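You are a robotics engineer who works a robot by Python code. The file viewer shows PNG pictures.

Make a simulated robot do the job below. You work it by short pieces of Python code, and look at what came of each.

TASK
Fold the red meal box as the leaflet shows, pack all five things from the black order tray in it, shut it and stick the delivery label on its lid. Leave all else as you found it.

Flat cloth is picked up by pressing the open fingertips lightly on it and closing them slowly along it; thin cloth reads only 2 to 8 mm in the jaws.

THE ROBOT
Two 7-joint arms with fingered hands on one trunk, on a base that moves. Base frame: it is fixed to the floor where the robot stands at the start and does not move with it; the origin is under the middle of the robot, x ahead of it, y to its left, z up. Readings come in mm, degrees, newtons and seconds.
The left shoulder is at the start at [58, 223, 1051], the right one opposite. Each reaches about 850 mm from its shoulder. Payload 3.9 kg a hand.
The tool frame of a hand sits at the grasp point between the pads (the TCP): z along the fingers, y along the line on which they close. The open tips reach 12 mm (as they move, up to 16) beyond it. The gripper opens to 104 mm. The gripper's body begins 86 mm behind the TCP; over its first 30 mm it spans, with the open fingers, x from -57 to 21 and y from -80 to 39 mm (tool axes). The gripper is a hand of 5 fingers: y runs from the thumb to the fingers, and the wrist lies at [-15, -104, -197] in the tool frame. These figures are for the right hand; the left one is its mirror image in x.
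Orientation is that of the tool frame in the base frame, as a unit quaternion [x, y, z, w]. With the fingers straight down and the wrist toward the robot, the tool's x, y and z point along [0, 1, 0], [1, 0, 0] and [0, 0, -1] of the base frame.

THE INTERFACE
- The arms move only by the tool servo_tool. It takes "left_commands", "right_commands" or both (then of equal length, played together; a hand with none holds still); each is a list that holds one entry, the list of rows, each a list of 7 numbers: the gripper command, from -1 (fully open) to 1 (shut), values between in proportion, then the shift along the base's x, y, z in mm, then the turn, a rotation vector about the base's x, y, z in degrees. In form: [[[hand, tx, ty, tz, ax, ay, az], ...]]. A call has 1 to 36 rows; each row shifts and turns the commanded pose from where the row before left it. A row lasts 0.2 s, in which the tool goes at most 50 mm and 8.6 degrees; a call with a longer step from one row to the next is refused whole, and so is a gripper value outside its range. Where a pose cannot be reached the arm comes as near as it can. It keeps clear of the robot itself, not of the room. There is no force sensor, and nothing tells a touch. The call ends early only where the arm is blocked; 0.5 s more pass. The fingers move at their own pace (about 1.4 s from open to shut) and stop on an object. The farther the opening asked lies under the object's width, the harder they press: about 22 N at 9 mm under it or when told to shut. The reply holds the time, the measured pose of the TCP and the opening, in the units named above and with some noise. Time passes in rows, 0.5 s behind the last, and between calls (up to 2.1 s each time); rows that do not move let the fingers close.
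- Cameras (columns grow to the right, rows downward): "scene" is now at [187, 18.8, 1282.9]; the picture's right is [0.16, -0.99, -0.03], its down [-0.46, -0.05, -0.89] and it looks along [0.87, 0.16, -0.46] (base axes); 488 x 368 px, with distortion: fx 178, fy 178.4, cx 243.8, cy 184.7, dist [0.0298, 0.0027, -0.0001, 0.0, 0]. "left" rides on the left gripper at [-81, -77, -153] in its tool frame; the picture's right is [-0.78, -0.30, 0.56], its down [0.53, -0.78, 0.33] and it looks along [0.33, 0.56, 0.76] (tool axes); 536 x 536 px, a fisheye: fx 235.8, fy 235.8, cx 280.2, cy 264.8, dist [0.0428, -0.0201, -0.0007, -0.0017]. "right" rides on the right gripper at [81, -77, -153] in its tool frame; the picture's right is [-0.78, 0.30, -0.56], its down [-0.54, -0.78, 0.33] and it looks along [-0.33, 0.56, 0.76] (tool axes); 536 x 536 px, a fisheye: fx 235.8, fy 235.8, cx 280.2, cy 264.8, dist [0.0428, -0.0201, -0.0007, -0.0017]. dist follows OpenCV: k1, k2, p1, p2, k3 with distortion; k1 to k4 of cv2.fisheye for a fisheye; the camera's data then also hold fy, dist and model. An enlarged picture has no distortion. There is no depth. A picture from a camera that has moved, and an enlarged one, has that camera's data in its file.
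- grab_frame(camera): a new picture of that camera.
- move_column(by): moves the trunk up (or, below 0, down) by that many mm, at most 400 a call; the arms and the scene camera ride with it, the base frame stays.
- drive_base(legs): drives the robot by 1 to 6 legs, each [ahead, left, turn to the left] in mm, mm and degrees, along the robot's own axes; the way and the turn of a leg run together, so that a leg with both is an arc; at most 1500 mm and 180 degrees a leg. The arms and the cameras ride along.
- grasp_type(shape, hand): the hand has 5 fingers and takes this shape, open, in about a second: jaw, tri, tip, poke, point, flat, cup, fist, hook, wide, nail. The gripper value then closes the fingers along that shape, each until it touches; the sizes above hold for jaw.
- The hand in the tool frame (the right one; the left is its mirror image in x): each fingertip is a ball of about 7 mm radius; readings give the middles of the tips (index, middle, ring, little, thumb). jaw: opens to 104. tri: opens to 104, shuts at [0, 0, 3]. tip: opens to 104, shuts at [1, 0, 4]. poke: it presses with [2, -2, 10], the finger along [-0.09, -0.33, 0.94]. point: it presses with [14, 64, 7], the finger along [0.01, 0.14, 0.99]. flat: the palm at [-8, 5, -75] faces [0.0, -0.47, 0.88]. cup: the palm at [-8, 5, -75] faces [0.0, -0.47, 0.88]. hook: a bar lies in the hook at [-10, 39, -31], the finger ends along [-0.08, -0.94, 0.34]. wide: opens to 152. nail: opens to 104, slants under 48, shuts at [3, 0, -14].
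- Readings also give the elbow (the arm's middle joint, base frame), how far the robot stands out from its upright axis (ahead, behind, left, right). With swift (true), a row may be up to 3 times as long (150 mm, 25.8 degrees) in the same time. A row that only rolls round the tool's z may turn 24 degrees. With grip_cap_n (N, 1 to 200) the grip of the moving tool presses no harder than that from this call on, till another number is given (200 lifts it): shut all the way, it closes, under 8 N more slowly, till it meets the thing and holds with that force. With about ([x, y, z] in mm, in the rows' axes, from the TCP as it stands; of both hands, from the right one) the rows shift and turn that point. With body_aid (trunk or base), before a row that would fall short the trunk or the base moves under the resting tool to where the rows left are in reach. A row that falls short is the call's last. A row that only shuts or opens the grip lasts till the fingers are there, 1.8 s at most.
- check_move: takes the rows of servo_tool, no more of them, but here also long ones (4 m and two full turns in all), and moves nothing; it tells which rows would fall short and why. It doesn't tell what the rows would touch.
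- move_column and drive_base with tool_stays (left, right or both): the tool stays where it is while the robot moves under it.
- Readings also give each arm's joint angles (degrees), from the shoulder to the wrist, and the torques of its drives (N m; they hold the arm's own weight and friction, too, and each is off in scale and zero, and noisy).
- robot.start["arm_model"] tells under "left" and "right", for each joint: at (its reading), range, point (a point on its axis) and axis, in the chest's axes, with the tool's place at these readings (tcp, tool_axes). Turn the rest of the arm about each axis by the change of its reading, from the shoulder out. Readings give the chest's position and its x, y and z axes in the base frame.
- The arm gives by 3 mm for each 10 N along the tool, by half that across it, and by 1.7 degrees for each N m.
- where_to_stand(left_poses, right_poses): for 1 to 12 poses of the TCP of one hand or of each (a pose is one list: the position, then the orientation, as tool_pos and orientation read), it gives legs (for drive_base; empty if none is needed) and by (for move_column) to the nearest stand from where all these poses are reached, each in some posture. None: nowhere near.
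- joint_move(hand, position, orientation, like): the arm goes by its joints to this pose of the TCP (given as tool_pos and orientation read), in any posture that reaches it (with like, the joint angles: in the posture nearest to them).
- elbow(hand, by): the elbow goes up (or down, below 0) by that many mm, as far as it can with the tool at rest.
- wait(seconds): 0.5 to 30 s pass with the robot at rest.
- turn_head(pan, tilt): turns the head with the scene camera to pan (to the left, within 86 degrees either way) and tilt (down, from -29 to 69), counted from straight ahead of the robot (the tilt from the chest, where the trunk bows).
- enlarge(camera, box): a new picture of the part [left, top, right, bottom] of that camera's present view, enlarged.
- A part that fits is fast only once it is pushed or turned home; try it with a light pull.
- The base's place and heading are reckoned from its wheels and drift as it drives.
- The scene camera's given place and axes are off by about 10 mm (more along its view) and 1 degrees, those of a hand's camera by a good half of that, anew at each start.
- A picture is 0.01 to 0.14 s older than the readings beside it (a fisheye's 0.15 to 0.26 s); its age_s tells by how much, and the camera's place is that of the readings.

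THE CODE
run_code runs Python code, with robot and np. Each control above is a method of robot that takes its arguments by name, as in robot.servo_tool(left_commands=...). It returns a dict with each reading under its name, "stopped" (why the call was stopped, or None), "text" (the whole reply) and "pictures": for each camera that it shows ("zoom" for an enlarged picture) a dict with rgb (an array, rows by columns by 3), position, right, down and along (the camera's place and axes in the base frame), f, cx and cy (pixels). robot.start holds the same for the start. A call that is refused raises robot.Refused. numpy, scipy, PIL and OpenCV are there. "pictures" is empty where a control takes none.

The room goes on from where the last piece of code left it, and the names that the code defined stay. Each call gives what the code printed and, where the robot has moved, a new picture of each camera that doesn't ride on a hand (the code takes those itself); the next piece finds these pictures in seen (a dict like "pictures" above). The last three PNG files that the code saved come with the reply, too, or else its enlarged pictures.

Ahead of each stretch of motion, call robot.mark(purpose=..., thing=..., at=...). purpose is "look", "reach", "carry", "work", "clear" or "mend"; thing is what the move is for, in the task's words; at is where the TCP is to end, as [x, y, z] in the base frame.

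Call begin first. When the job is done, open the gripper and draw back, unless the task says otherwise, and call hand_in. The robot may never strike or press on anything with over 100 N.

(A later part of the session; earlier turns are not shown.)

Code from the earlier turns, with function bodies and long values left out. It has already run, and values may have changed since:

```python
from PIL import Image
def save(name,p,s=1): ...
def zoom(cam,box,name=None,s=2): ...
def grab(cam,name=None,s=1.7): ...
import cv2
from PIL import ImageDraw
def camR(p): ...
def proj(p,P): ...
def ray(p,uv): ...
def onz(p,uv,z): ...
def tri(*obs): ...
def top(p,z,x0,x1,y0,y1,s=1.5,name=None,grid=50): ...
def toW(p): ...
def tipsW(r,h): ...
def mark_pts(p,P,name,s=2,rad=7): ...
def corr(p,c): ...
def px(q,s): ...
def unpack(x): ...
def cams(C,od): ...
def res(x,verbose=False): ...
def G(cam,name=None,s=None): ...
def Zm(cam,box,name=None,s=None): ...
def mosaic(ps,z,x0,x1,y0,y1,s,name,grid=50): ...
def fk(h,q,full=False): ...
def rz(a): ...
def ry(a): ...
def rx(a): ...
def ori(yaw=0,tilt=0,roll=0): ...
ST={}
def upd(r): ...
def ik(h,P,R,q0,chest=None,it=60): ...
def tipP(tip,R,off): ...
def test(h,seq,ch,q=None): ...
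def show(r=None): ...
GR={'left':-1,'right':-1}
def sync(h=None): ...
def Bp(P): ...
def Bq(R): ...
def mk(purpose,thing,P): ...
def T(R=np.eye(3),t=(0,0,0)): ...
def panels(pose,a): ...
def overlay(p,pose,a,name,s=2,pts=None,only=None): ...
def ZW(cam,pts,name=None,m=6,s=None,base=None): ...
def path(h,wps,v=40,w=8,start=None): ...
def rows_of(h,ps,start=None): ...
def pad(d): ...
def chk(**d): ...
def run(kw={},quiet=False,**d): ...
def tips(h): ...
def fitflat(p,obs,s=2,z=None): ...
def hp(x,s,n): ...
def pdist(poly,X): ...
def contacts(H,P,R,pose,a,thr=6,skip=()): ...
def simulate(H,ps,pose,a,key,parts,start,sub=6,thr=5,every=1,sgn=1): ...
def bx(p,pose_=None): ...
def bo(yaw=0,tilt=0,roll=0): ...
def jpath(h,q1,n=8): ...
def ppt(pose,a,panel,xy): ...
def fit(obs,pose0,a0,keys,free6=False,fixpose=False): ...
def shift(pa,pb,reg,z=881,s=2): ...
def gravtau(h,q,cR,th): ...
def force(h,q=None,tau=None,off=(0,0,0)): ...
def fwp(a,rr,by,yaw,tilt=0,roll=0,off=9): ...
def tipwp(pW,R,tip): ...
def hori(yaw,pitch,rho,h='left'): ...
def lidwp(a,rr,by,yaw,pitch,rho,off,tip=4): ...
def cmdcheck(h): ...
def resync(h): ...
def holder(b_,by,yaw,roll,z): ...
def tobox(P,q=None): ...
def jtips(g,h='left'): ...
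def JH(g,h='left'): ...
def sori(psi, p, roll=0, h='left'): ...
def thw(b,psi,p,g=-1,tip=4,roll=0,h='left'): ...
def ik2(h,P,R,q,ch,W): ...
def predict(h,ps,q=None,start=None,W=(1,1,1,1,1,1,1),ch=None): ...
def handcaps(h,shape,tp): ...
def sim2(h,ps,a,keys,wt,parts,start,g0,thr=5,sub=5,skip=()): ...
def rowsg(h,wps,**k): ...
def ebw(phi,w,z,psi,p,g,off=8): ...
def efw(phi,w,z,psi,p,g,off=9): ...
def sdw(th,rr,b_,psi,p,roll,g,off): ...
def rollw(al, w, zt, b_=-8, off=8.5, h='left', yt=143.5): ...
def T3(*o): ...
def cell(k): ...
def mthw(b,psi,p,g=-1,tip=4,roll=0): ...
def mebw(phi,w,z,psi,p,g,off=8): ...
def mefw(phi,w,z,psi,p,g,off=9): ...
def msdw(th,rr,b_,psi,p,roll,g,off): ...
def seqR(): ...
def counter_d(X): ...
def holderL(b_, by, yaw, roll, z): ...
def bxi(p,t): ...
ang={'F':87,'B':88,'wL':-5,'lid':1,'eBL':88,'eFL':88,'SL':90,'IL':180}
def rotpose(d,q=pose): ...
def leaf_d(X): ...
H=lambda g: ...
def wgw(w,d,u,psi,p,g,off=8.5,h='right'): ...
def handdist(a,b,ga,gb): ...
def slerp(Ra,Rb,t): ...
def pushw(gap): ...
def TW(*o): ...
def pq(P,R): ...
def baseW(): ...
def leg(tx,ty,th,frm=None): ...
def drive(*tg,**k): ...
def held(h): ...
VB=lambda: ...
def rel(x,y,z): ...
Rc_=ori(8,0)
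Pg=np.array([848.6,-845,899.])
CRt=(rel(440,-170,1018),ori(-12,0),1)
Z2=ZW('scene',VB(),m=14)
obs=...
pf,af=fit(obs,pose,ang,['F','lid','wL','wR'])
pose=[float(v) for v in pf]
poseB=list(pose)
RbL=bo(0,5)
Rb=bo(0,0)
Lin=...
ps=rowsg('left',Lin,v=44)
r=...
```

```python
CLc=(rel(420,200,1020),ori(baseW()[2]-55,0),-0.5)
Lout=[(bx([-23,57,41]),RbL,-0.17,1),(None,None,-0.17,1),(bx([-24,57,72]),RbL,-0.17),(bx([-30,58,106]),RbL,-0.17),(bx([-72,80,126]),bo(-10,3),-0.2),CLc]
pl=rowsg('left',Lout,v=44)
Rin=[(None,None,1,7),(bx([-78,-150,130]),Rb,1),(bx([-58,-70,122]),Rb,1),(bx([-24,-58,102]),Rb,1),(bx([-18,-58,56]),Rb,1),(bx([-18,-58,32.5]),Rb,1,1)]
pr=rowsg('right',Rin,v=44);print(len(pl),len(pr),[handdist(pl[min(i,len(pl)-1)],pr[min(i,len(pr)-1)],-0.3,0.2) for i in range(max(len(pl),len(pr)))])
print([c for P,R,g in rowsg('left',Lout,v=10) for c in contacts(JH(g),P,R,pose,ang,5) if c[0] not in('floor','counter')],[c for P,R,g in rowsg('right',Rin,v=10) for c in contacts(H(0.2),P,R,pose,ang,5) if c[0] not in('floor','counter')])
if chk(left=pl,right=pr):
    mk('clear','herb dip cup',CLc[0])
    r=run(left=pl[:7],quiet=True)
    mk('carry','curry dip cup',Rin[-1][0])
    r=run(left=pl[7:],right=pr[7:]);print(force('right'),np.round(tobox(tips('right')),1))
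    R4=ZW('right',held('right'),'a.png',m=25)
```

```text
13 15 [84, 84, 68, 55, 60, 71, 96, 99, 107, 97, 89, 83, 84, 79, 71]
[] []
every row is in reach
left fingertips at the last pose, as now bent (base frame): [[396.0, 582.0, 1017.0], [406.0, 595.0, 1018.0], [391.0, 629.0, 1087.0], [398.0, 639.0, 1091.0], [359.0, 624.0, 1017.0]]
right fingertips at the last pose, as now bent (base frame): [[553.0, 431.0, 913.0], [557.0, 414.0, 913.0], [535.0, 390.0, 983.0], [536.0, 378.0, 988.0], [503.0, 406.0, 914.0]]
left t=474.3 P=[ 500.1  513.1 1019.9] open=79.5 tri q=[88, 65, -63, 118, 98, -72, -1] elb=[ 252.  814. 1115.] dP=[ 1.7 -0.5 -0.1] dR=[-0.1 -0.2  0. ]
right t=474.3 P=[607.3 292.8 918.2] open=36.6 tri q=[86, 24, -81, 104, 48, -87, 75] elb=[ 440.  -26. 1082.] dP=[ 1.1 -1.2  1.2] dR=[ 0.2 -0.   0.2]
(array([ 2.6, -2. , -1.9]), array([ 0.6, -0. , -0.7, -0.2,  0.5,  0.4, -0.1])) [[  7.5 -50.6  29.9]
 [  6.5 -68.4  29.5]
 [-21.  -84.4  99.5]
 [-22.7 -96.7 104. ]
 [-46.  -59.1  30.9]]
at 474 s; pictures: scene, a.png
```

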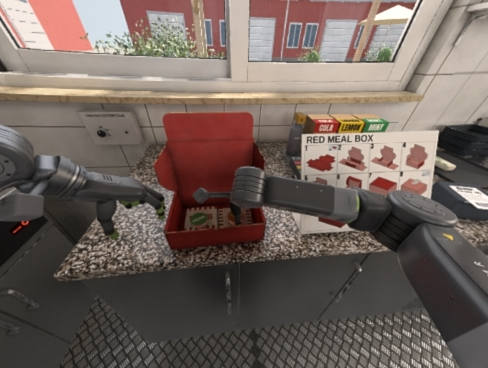

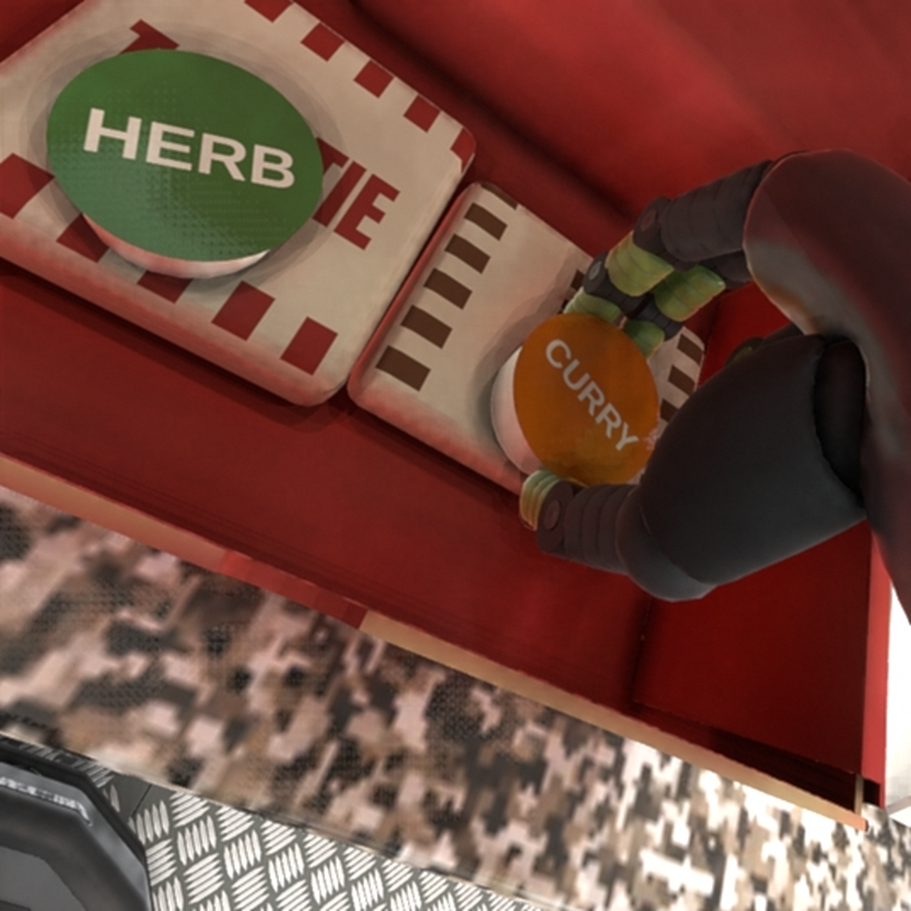

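```python
CRc=(rel(430,-180,1020),ori(baseW()[2]+5,0),-0.2)
Rout=[(None,None,-0.17,1),(None,None,-0.17,1),(bx([-19,-58,66]),Rb,-0.17),(bx([-26,-58,104]),Rb,-0.17),(bx([-72,-80,126]),Rb,-0.2),CRc]
mk('clear','curry dip cup',CRc[0])
r=run(right=rowsg('right',Rout,v=44))
Z2=ZW('scene',VB(),'a.png')
mk('reach','bratwurst',[750,-700,1020])
r=robot.grasp_type(shape='jaw',hand='left');upd(r);GR['left']=-1;print(r['stands out'])
r=drive((140,-740,3))
ST3=G('scene');top(ST3,882,400,1200,-1200,-300,s=1.0,name='b.png',grid=100)
```

```text
left t=477.8 P=[ 498.3  512.4 1019.8] open=79.5 tri q=[88, 64, -63, 118, 98, -72, -1] elb=[ 253.  814. 1112.] dP=[-0.1 -1.3 -0.2] dR=[-0.1 -0.2  0. ]
right t=477.8 P=[ 527.   132.7 1019.6] open=63.3 tri q=[92, 55, -66, 129, 68, -93, 64] elb=[ 346. -175. 1121.] dP=[ 0.6 -1.8 -0.4] dR=[ 0.3 -0.  -0.1]
[502.0, 398.0, 586.0, 551.0]
legs [[2.9, -1035.4, 0.3]] -> [ 126.6 -756.9    1.4] None
left t=484.4 P=[ 543.6 -540.3 1020.6] open=103.6 jaw q=[88, 64, -63, 118, 98, -72, -1] elb=[ 303. -239. 1114.] dP=[-0.2  0.1 -0.4] dR=[0. 0. 0.]
right t=484.4 P=[ 565.  -920.6 1020.3] open=63.3 tri q=[92, 55, -66, 129, 68, -93, 65] elb=[  381. -1224.  1122.] dP=[ 0.  -0.2  1.4] dR=[0. 0. 0.]
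at 484 s; pictures: scene, a.png, b.png
```

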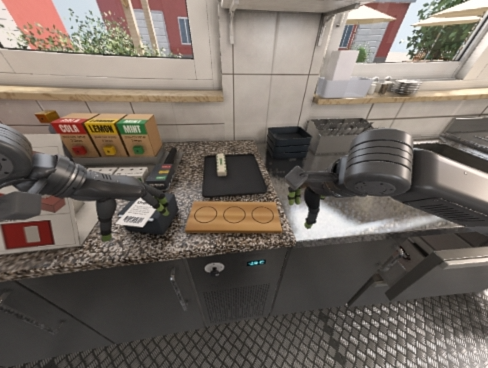

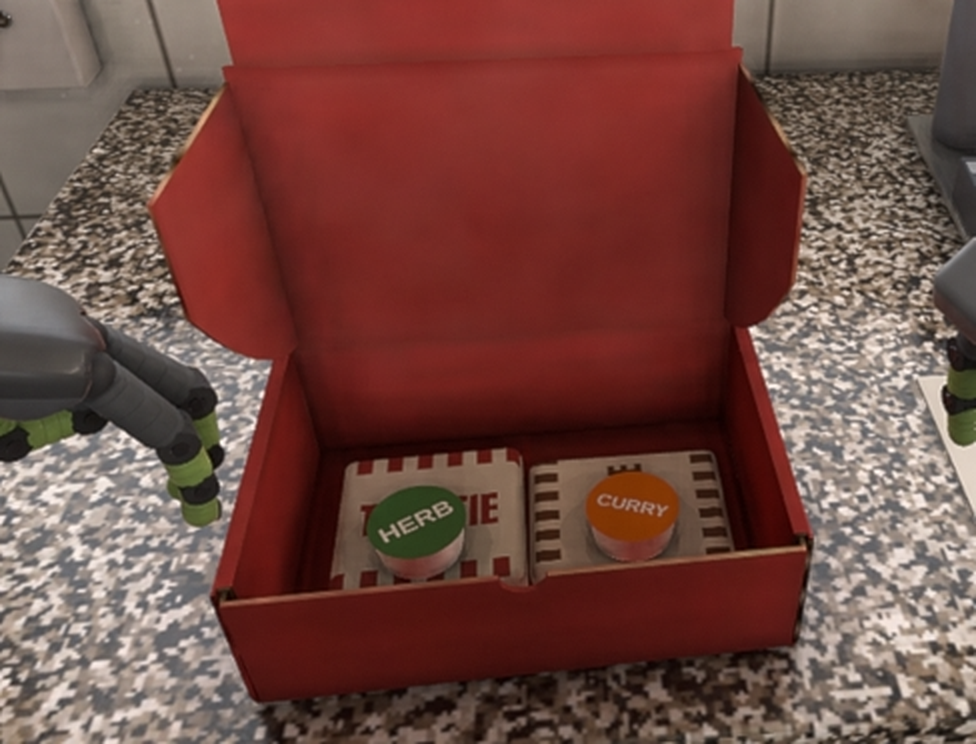

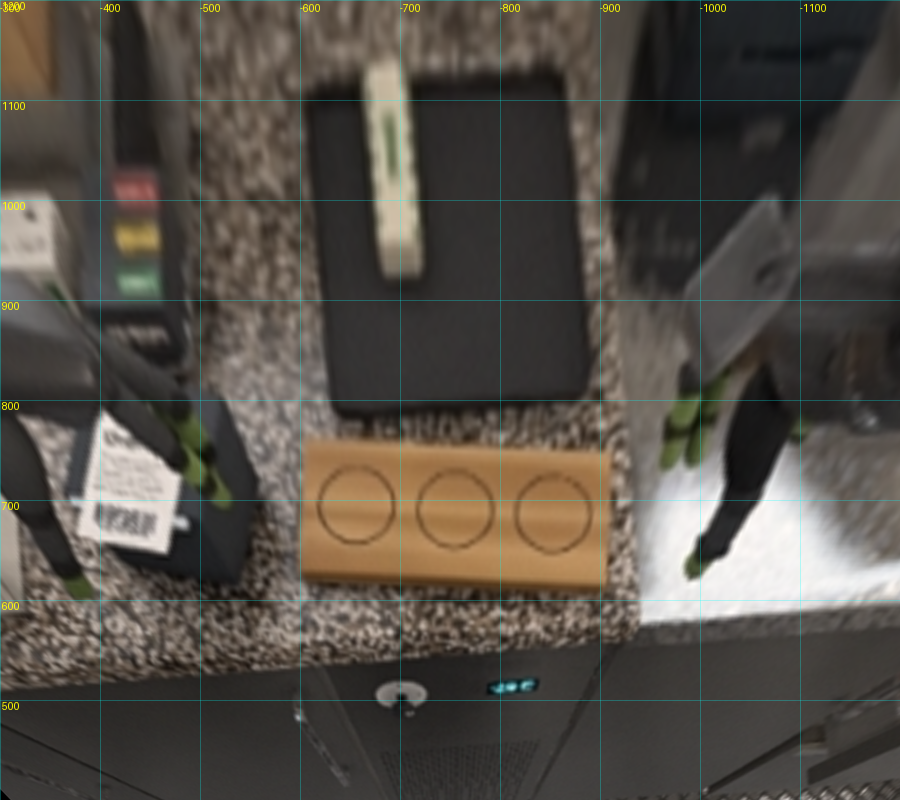

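```python
p=G('scene','s.png')
show()
```

```text
left t=484.4 P=[ 543.6 -540.3 1020.6] open=103.6 jaw q=[88, 64, -63, 118, 98, -72, -1] elb=[ 303. -239. 1114.] dP=[-0.2  0.1 -0.4] dR=[0. 0. 0.]
right t=484.4 P=[ 565.  -920.6 1020.3] open=63.3 tri q=[92, 55, -66, 129, 68, -93, 65] elb=[  381. -1224.  1122.] dP=[ 0.  -0.2  1.4] dR=[0. 0. 0.]
at 484 s; pictures: s.png
```

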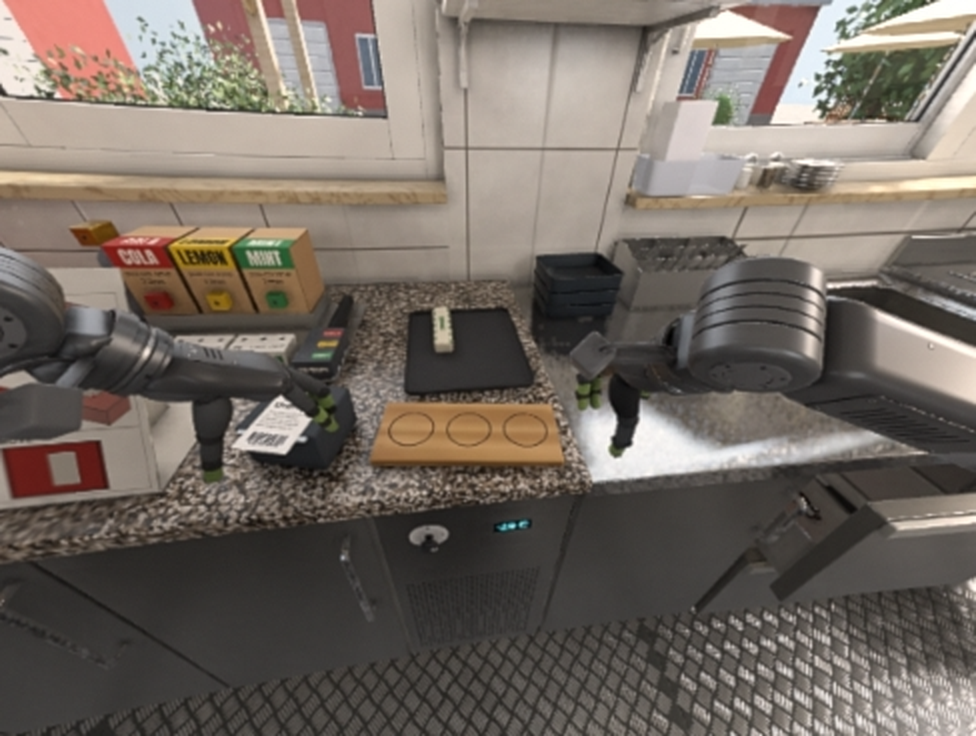

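```python
pl_a=ZW('scene',[[600,-400,950],[780,-400,950],[600,-560,890],[780,-560,950]],'la.png',m=4,base=p)
pb_a=ZW('scene',[[900,-650,900],[1100,-650,900],[900,-740,890],[1100,-740,900]],'ba.png',m=6,base=p)
top(pb_a,908,880,1120,-780,-600,s=3,name='bt.png',grid=20)
print(ST['r']['text'][:1500])
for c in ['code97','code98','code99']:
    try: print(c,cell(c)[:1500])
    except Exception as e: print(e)
```

```text
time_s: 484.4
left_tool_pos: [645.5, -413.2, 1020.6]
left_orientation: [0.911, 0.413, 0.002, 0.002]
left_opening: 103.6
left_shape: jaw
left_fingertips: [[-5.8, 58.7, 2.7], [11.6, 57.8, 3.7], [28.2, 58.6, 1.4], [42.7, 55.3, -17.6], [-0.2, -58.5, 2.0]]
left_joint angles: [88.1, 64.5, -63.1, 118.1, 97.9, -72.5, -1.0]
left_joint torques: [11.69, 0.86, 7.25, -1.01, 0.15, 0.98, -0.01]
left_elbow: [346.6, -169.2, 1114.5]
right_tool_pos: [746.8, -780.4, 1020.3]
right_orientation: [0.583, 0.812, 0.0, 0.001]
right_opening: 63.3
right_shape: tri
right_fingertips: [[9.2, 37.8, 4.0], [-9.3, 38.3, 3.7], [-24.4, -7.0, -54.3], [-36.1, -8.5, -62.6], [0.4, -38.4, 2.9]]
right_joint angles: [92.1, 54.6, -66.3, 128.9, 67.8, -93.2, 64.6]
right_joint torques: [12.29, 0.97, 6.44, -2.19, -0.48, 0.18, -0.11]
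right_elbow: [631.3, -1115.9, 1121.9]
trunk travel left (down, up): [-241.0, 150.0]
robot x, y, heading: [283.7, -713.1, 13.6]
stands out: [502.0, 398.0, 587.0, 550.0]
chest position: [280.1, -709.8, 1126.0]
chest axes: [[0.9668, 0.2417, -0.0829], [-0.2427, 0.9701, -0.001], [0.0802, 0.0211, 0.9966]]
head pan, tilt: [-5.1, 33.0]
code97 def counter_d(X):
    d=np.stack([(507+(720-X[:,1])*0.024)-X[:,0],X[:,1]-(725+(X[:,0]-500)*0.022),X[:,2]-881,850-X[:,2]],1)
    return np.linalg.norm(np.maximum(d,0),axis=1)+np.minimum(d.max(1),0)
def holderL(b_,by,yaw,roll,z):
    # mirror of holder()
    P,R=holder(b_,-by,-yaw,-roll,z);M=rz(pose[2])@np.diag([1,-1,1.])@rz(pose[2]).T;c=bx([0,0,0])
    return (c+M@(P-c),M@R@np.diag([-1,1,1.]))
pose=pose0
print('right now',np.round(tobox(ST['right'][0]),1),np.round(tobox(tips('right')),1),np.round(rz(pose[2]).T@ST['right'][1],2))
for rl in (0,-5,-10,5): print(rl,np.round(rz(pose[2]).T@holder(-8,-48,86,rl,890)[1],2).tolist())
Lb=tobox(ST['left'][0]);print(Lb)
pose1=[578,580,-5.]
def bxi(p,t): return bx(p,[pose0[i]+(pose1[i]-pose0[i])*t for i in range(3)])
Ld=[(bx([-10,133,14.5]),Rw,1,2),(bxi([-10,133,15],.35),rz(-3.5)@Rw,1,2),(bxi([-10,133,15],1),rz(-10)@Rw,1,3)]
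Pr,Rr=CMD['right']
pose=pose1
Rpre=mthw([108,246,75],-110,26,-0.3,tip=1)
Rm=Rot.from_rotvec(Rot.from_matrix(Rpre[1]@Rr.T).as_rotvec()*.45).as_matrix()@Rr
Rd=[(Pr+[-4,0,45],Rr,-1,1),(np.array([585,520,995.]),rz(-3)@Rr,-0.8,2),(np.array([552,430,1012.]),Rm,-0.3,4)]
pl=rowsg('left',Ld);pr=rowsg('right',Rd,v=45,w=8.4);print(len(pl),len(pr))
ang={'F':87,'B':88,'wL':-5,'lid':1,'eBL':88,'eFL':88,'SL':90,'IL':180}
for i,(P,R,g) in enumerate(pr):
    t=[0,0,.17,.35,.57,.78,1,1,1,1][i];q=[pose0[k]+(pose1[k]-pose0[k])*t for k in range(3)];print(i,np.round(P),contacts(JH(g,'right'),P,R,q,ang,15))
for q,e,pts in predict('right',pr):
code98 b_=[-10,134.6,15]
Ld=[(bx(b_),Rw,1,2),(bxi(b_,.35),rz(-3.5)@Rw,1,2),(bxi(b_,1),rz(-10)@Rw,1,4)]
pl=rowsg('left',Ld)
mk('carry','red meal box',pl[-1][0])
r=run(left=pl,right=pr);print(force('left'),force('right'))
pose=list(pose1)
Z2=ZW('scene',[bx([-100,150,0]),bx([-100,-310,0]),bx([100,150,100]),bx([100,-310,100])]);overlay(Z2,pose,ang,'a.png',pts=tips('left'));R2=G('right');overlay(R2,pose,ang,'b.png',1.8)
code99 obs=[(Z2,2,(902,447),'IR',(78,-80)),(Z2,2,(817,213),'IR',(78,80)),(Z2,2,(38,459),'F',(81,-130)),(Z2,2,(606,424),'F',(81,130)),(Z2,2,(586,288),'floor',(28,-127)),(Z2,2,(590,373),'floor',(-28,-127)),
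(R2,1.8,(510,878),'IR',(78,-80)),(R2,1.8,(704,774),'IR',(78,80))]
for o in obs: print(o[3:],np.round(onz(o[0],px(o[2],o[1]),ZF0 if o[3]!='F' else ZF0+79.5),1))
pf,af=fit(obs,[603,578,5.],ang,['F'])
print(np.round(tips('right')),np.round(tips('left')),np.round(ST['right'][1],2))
at 484 s; pictures: la.png, ba.png, bt.png
```

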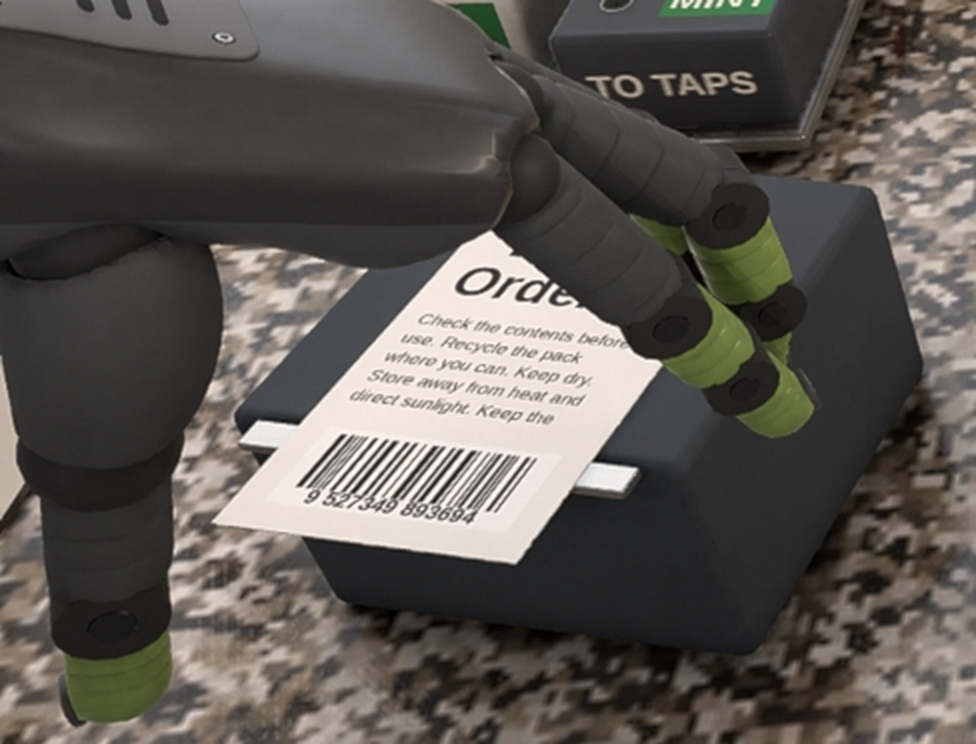

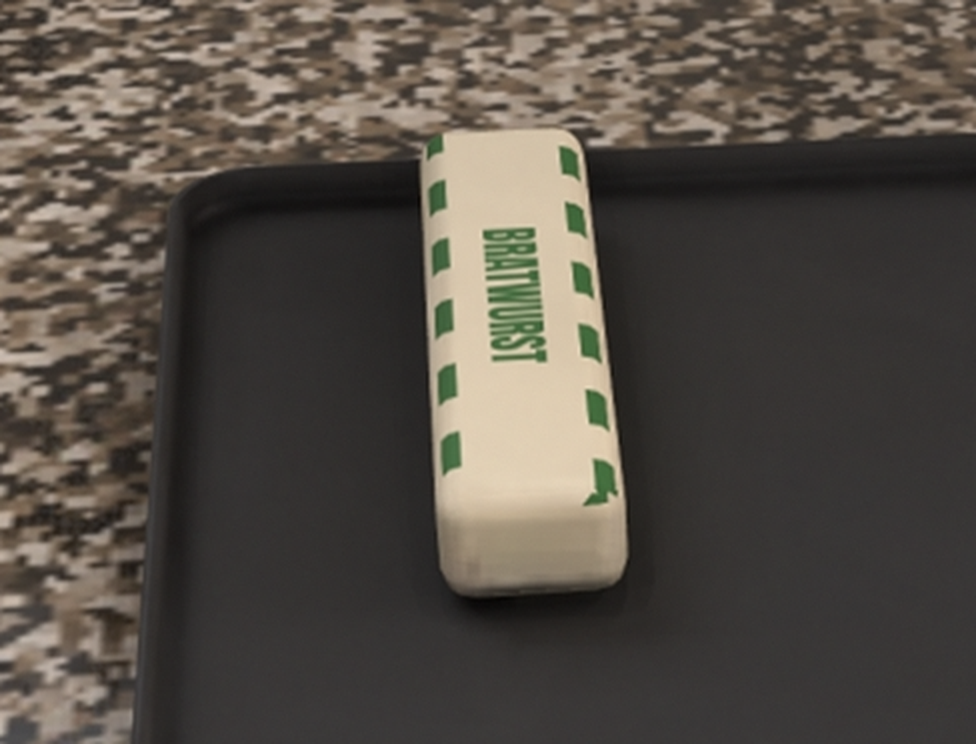

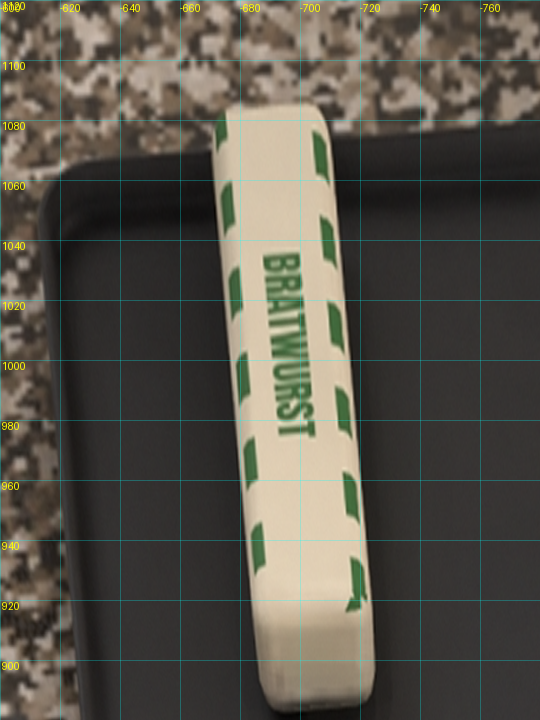

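```python
mk('reach','bratwurst',[1000,-696,898])
r=drive((297,-775,-17))
ST3=G('scene','s.png');pb_b=ZW('scene',[[900,-650,900],[1100,-650,900],[900,-740,890],[1100,-740,900]],m=6,base=ST3)
top(pb_b,908,880,1120,-780,-600,s=3,name='bt.png',grid=20)
pl_b=ZW('scene',[[600,-400,950],[780,-400,950],[600,-560,890],[780,-560,950]],'la.png',m=4,base=ST3)
```

```text
legs [[169.9, -22.2, -18.4]] -> [ 287.9 -794.8  -16.7] None
left t=486.3 P=[ 755.2 -730.1 1020.6] open=103.6 jaw q=[88, 64, -63, 118, 98, -72, -1] elb=[ 620. -365. 1114.] dP=[ 1.4 -1.2 -0.3] dR=[0. 0. 0.]
right t=486.3 P=[  653.5 -1096.6  1019.6] open=63.3 tri q=[92, 55, -66, 129, 68, -93, 65] elb=[  384. -1322.  1121.] dP=[ 0.7 -0.7  0.6] dR=[0. 0. 0.]
at 486 s; pictures: scene, s.png, bt.png, la.png
```

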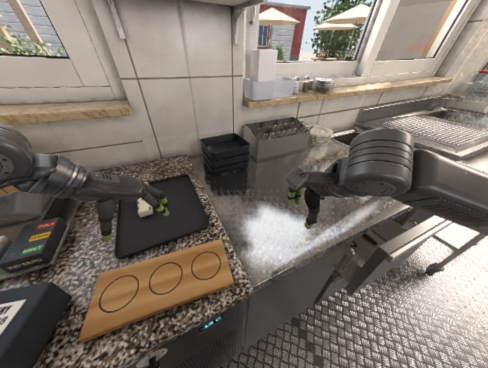

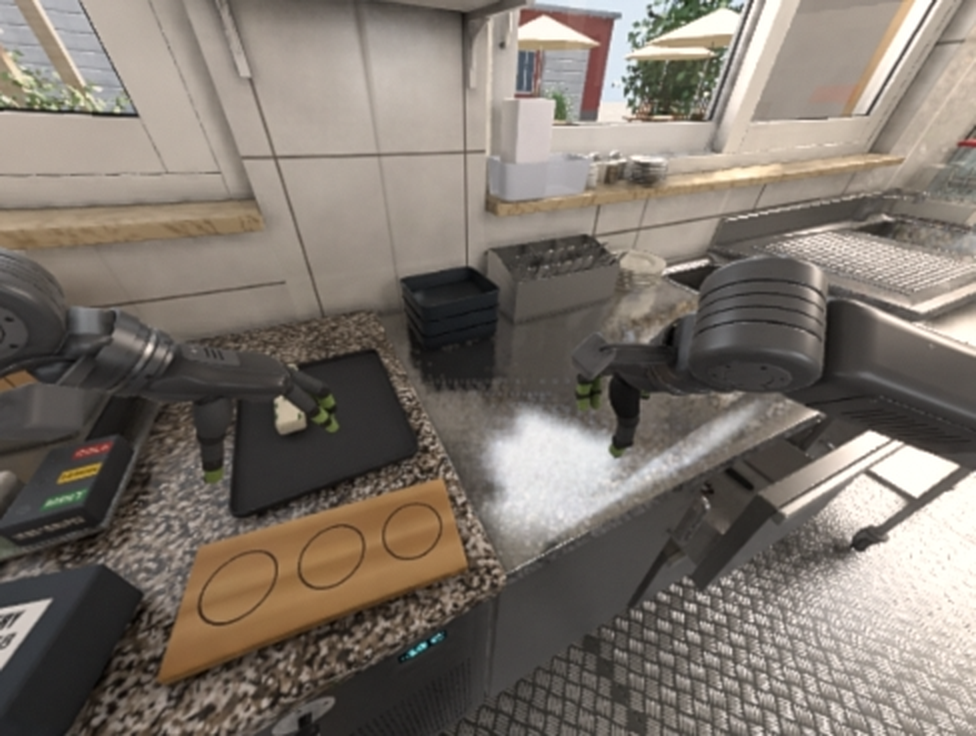

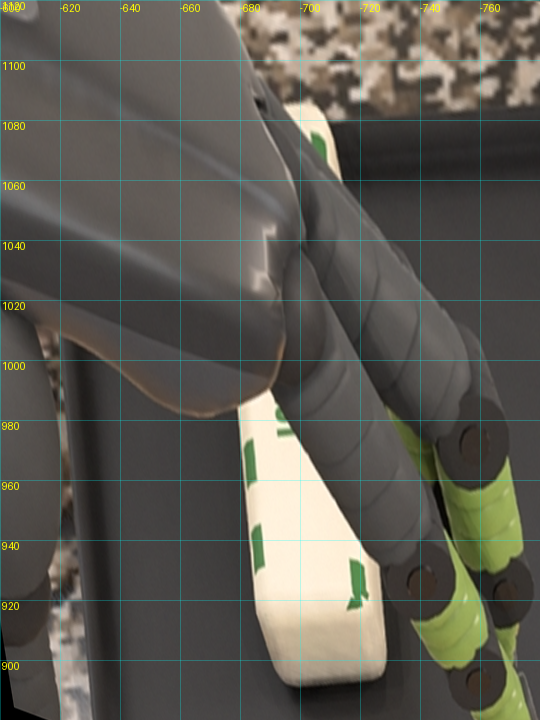

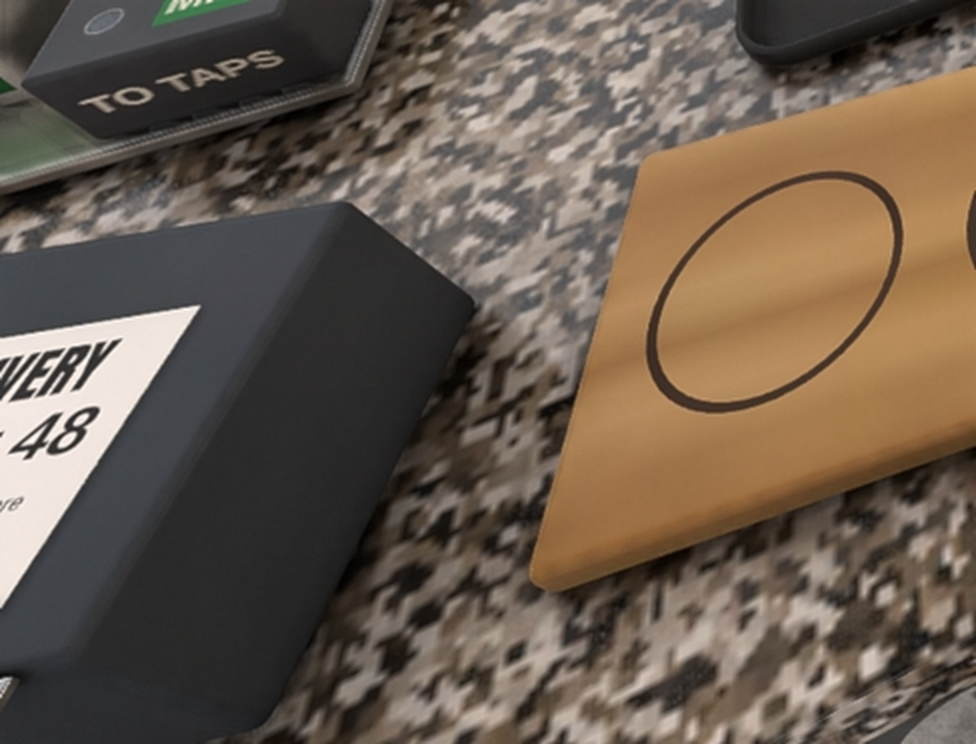

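```python
Rs=ori(-84.5,0);Ph=np.array([996,-696.5,942.])
ps=rowsg('left',[(np.array([950,-700,995.]),Rs,-0.4),(Ph,Rs,-0.16)],v=46)
for q,e,pts in predict('left',ps)[::2]: print(np.round(q),round(e,1),np.round(pts[3]),np.round(pts[5]))
if chk(left=ps+[(Ph-[0,0,44],Rs,-0.16)]):
    r=run(left=ps);print(r['left_fingertips'],np.round(tips('left'),1))
    L3=ZW('left',[[900,-650,885],[900,-750,885],[1100,-650,905],[1100,-750,905],[990,-650,945],[990,-750,945]],'a.png');top(L3,908,880,1120,-780,-600,s=3,name='b.png',grid=20)
```

```text
[ 87.  62. -64. 109. 100. -73. -11.] 0.0 [ 631. -374. 1110.] [ 779. -618. 1213.]
[ 87.  54. -64.  87. 103. -77. -31.] 0.0 [ 658. -409. 1104.] [ 867. -606. 1202.]
[ 90.  42. -64.  58. 105. -84. -52.] 0.0 [ 691. -469. 1110.] [ 955. -595. 1192.]
[ 89.  33. -65.  35. 104. -84. -67.] 0.0 [ 708. -522. 1103.] [1001. -591. 1139.]
every row is in reach
left fingertips at the last pose, as now bent (base frame): [[1132.0, -528.0, 895.0], [1149.0, -522.0, 894.0], [1165.0, -518.0, 897.0], [1178.0, -510.0, 916.0], [1103.0, -414.0, 896.0]]
left t=488.5 P=[ 996.7 -697.8  940.9] open=57.3 jaw q=[88, 33, -63, 37, 102, -84, -66] elb=[ 706. -519. 1099.] dP=[ 0.7 -1.3 -1.1] dR=[-0.  -0.1  0. ]
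right t=488.5 P=[  651.9 -1095.   1019.7] open=63.3 tri q=[92, 55, -66, 129, 68, -93, 65] elb=[  382. -1325.  1122.] dP=[-0.9  0.9  0.7] dR=[-0.  -0.2 -0. ]
[[-5.9, 37.2, 4.1], [11.3, 37.1, 4.1], [27.5, 36.5, 1.6], [43.0, 40.3, -12.2], [-0.4, -34.2, 3.3]] [[ 994.4 -735.4  936.8]
 [1011.5 -733.6  936.8]
 [1027.5 -731.5  939.4]
 [1043.3 -733.8  953.2]
 [ 993.  -663.8  937.6]]
at 489 s; pictures: scene, a.png, b.png
```

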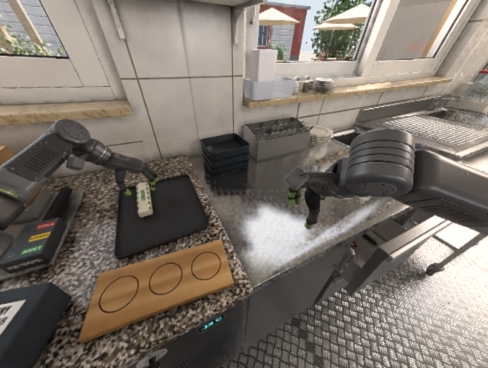

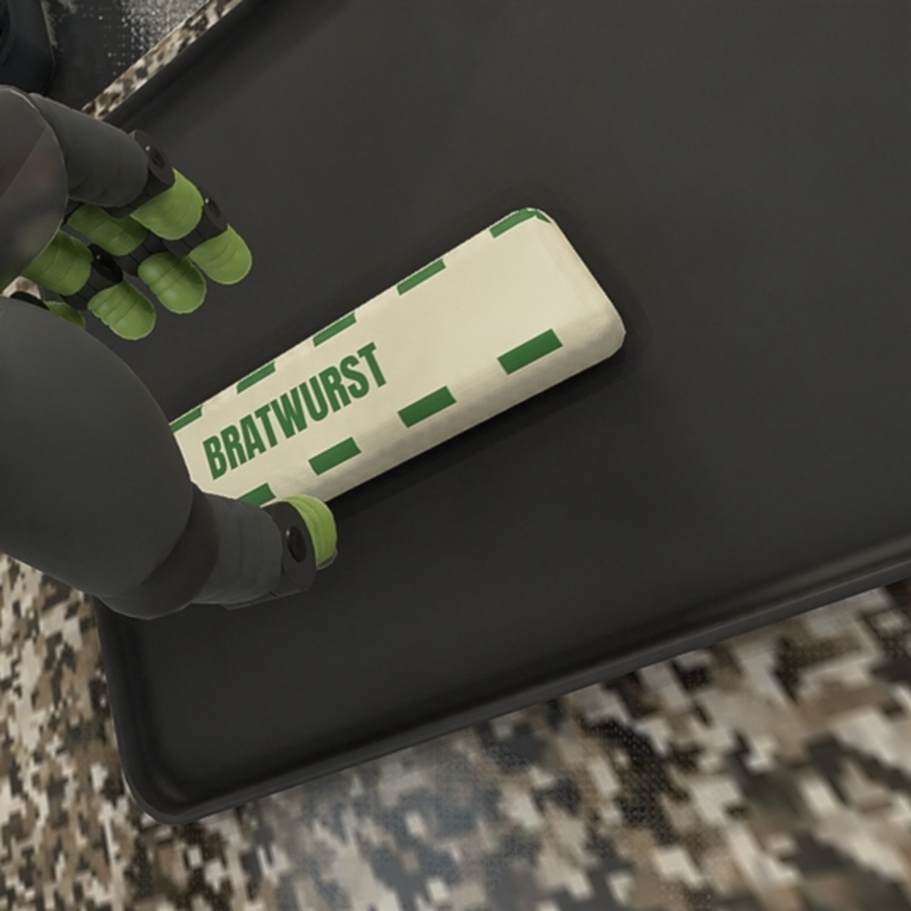

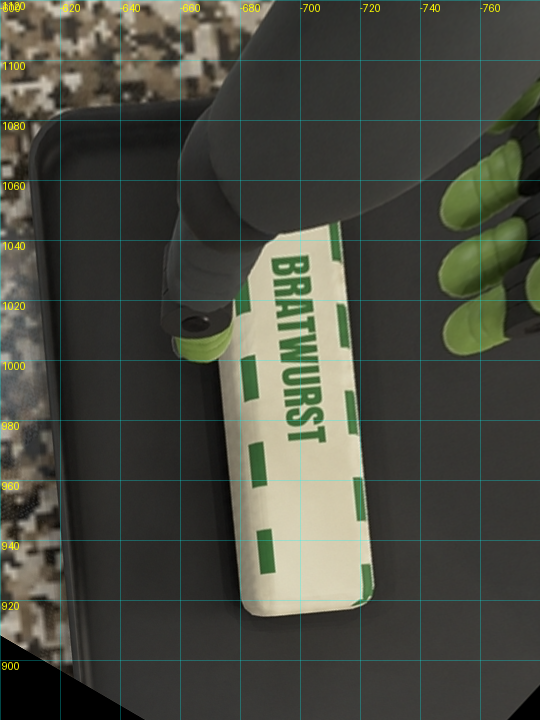

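```python
Pg=np.array([997.5,-696.2,899.])
r=run(left=path('left',[(Pg+[0,0,14],Rs,-0.16,1),(Pg,Rs,-0.16,1),(Pg,Rs,1,1),(None,None,1,1)]),kw={'grip_cap_n':14});print(np.round(tips('left'),1),force('left'))
hd=baseW()[2]
CLt=(rel(430,210,1020),ori(hd-3,0),1)
ps=rowsg('left',[(Pg+[0,0,15],Rs,1,1),(Pg+[-10,0,55],Rs,1,1),(np.array([940,-700,1005.]),ori(-68,0),1),CLt],v=40)
if 30<r['left_opening']<48 and chk(left=ps):
    mk('carry','bratwurst',CLt[0])
    r=run(left=ps);print(r['stands out'],force('left'))
    L4=ZW('left',held('left'),'a.png',m=40)
```

```text
left t=491.8 P=[ 997.5 -698.2  898.5] open=32.6 jaw q=[84, 32, -62, 36, 101, -81, -69] elb=[ 706. -523. 1080.] dP=[-0.  -2.  -0.5] dR=[ 0.1 -0.   0. ]
right t=491.8 P=[  652.1 -1095.   1019.4] open=63.3 tri q=[92, 55, -66, 129, 68, -93, 65] elb=[  382. -1325.  1122.] dP=[-0.7  0.8  0.4] dR=[-0.  -0.2 -0. ]
[[ 993.6 -721.8  894.6]
 [1010.2 -718.7  894.7]
 [1027.6 -716.9  898.9]
 [1042.  -715.   910.4]
 [ 994.2 -671.6  896.1]] (array([ 1.7, -0.7, -1.5]), array([ 0.2, -0.4, -0. , -0.9,  0. , -0.4, -0. ]))
every row is in reach
left fingertips at the last pose, as now bent (base frame): [[916.0, -549.0, 1016.0], [918.0, -533.0, 1016.0], [920.0, -516.0, 1020.0], [921.0, -501.0, 1032.0], [867.0, -538.0, 1017.0]]
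left t=495.0 P=[ 759.  -718.4 1018.4] open=31.5 jaw q=[96, 61, -70, 130, 70, -90, 64] elb=[ 636. -381. 1130.] dP=[-1.1 -1.2 -1.6] dR=[ 0.3 -0.2  0.1]
right t=495.0 P=[  652.3 -1094.9  1019.3] open=63.3 tri q=[92, 54, -66, 129, 68, -94, 65] elb=[  382. -1327.  1120.] dP=[-0.6  1.   0.3] dR=[-0.  -0.2 -0. ]
[502.0, 398.0, 568.0, 550.0] (array([ 0.6, -2.5, -0.5]), array([ 0.8, -0.4, -0.9, -0.1,  0. , -0.3, -0.2]))
at 495 s; pictures: scene, a.png
```

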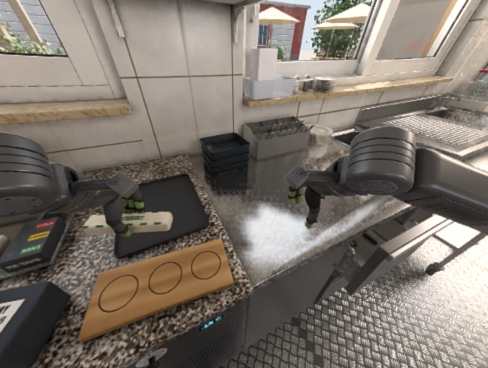

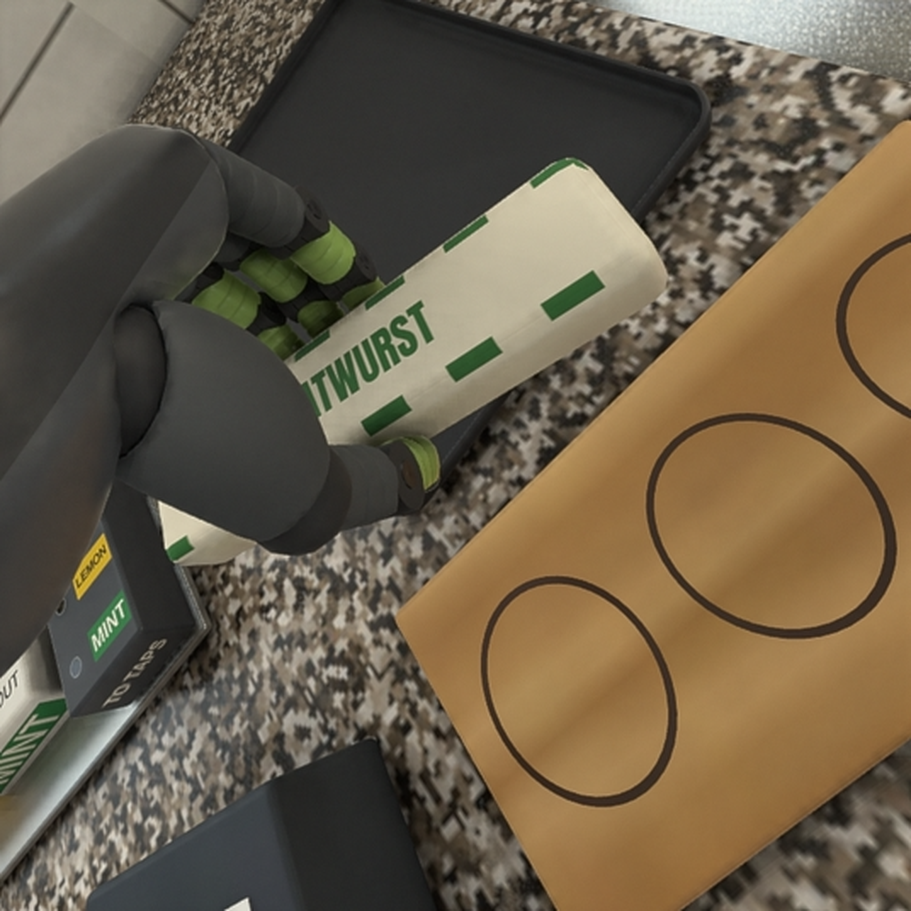

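```python
mk('carry','bratwurst',[634,368,922])
r=drive((112,-780,2.5),(90,322,5.5))
pose=[603.,364.,7.]
Z2=ZW('scene',VB(),m=14);overlay(Z2,pose,ang,'a.png')
L4=ZW('left',held('left'),'b.png',m=70)
```

```text
legs [[-172.8, -36.4, 19.2], [26.1, 1101.9, 3.0]] -> [ 54.1 288.8   7.4] None
left t=502.1 P=[ 446.2  548.6 1018.5] open=31.8 jaw q=[96, 61, -70, 130, 70, -90, 64] elb=[ 199.  810. 1134.] dP=[-1.1 -1.7 -0.2] dR=[0. 0. 0.]
right t=502.1 P=[ 502.6  161.1 1020.2] open=63.3 tri q=[92, 54, -66, 129, 68, -94, 65] elb=[ 351. -159. 1124.] dP=[-0.6 -1.4  1.3] dR=[0. 0. 0.]
at 502 s; pictures: scene, a.png, b.png
```

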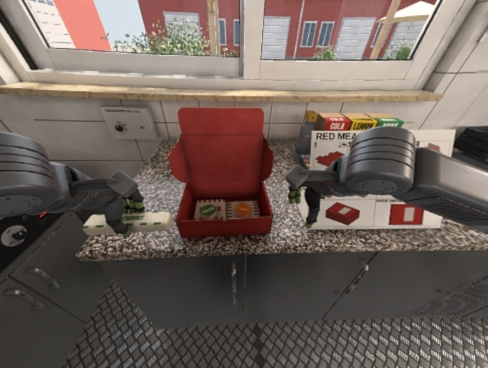

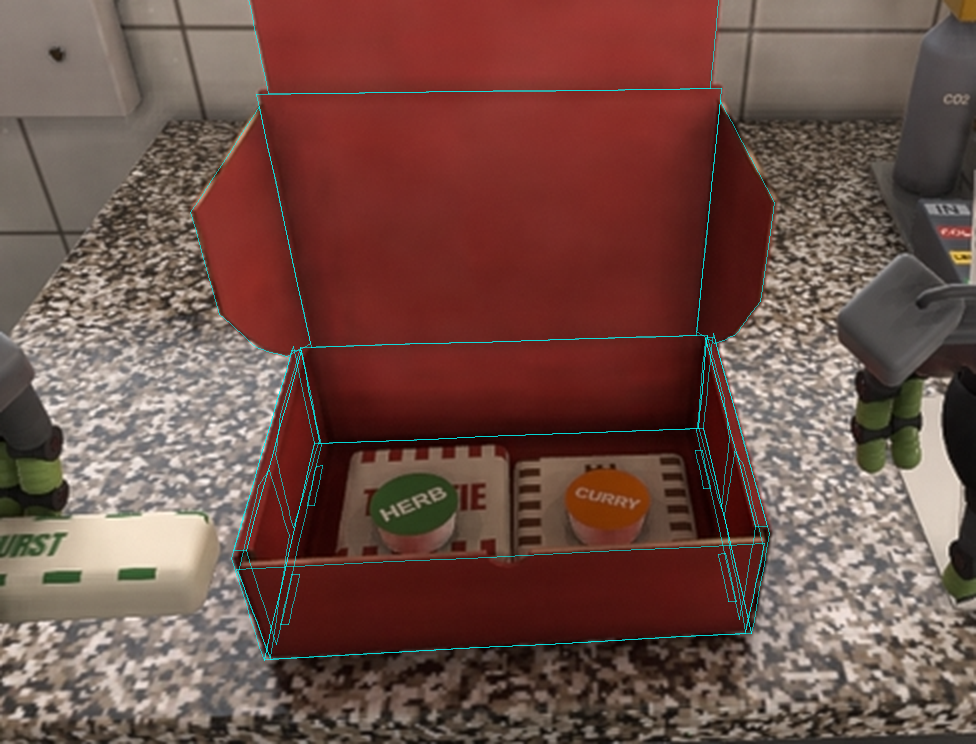

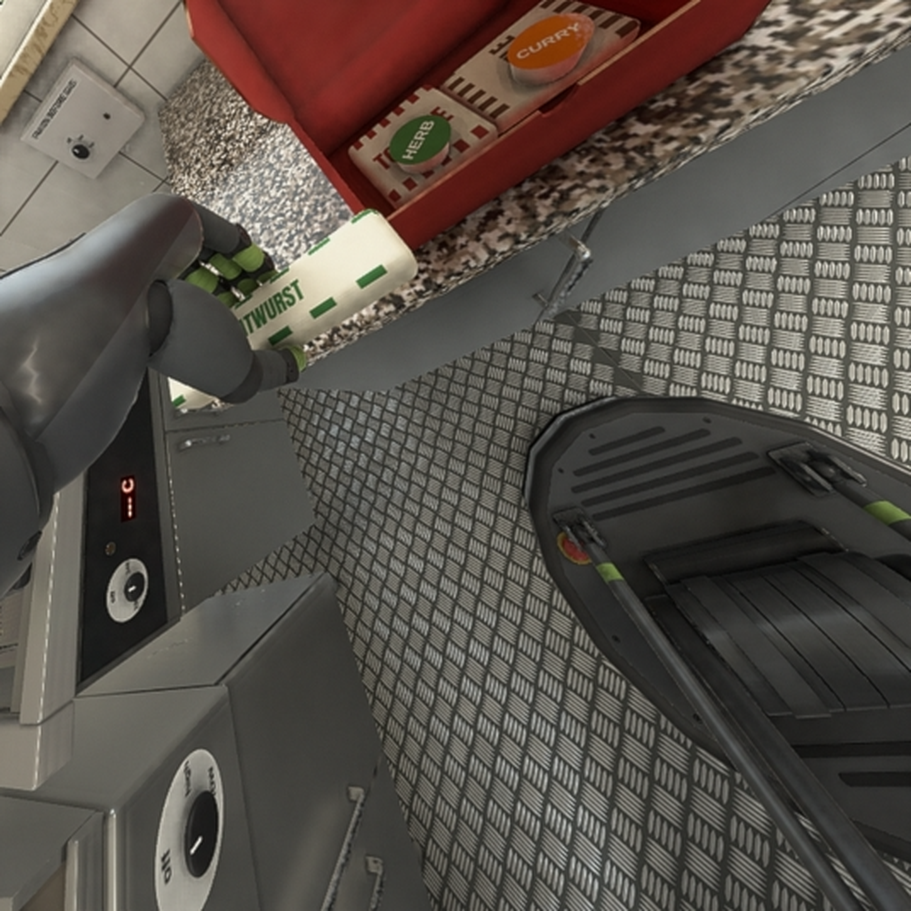

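```python
obs=[(Z2,2,(238,564),'F',(81,-130)),(Z2,2,(765,538),'F',(81,130)),(Z2,2,(265,659),'floor',(-86.5,133.5)),(Z2,2,(752,632),'floor',(-86.5,-133.5)),(Z2,2,(257,92),'lid',(169,123)),(Z2,2,(722,86),'lid',(169,-123)),(Z2,2,(191,211),'wL',(137,70)),(Z2,2,(775,201),'wR',(137,-70))]
pf,af=fit(obs,pose,ang,['F','lid','wL','wR']);pose=[float(v) for v in pf];poseB=list(pose);ang.update({k:af[k] for k in('F','lid','wL','wR')})
for n,a,b in(('herb',(414,503),(420,141)),('curry',(607,499),(549,43))):
    X,rr=TW((Z2,2,a),(L4,1.7,b));print(n,np.round(tobox(X),1),rr)
P,R=ST['left']
Zb=ZW('scene',[P+R@np.array(v) for v in([-100,-30,0],[110,-30,20],[-100,40,-20],[110,40,-20])],m=4)
# bar in the tool frame
def tooltop(p,h,zt,x0,x1,y0,y1,s,name):
    P,R=ST[h];ys=y1-np.arange(int((y1-y0)*s))/s;xs=x1-np.arange(int((x1-x0)*s))/s
    Y,X=np.meshgrid(ys,xs,indexing='ij');Q=np.stack([X.ravel(),Y.ravel(),np.full(X.size,zt)],1)@R.T+P
    uv=proj(p,Q).astype(np.float32).reshape(*X.shape,2);I=Image.fromarray(cv2.remap(p['rgb'],uv[...,0],uv[...,1],cv2.INTER_CUBIC));d=ImageDraw.Draw(I,'RGBA')
    for y in range(int(y0),int(y1)+1,20): d.line([0,(y1-y)*s,I.width,(y1-y)*s],fill=(0,255,255,80));d.text((2,(y1-y)*s),str(y),fill=(255,255,0))
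    for x in range(int(x0),int(x1)+1,20): d.line([(x1-x)*s,0,(x1-x)*s,I.height],fill=(0,255,255,80));d.text(((x1-x)*s,2),str(x),fill=(255,255,0))
    I.save(name)
tooltop(L4,'left',-10.5,-120,120,-60,60,4,'a.png');tooltop(Zb,'left',-10.5,-120,120,-60,60,4,'b.png');print(ST['r']['left_fingertips'])
```

```text
pose [603.6 363.8   7.1] {'F': 87.5, 'B': 88.0, 'wL': 68.4, 'lid': 3.3, 'eBL': 88.0, 'eFL': 88.0, 'SL': 90.0, 'IL': 180.0, 'eBR': 89.0, 'eFR': 89.0, 'SR': 90.0, 'IR': 180.0, 'wR': 73.9} res [0.4 0.5 0.1 0.1 0.5 0.9 0.2 0.2]
herb [-23.9  53.7  50.3] [0.1, 0.1]
curry [-20.  -56.2  43. ] [0.2, 0.2]
[[-4.6, 22.4, 3.3], [10.7, 21.7, 3.8], [27.1, 20.5, 0.0], [43.1, 19.7, -12.6], [-0.5, -26.9, 3.1]]
at 502 s; pictures: a.png, b.png
```

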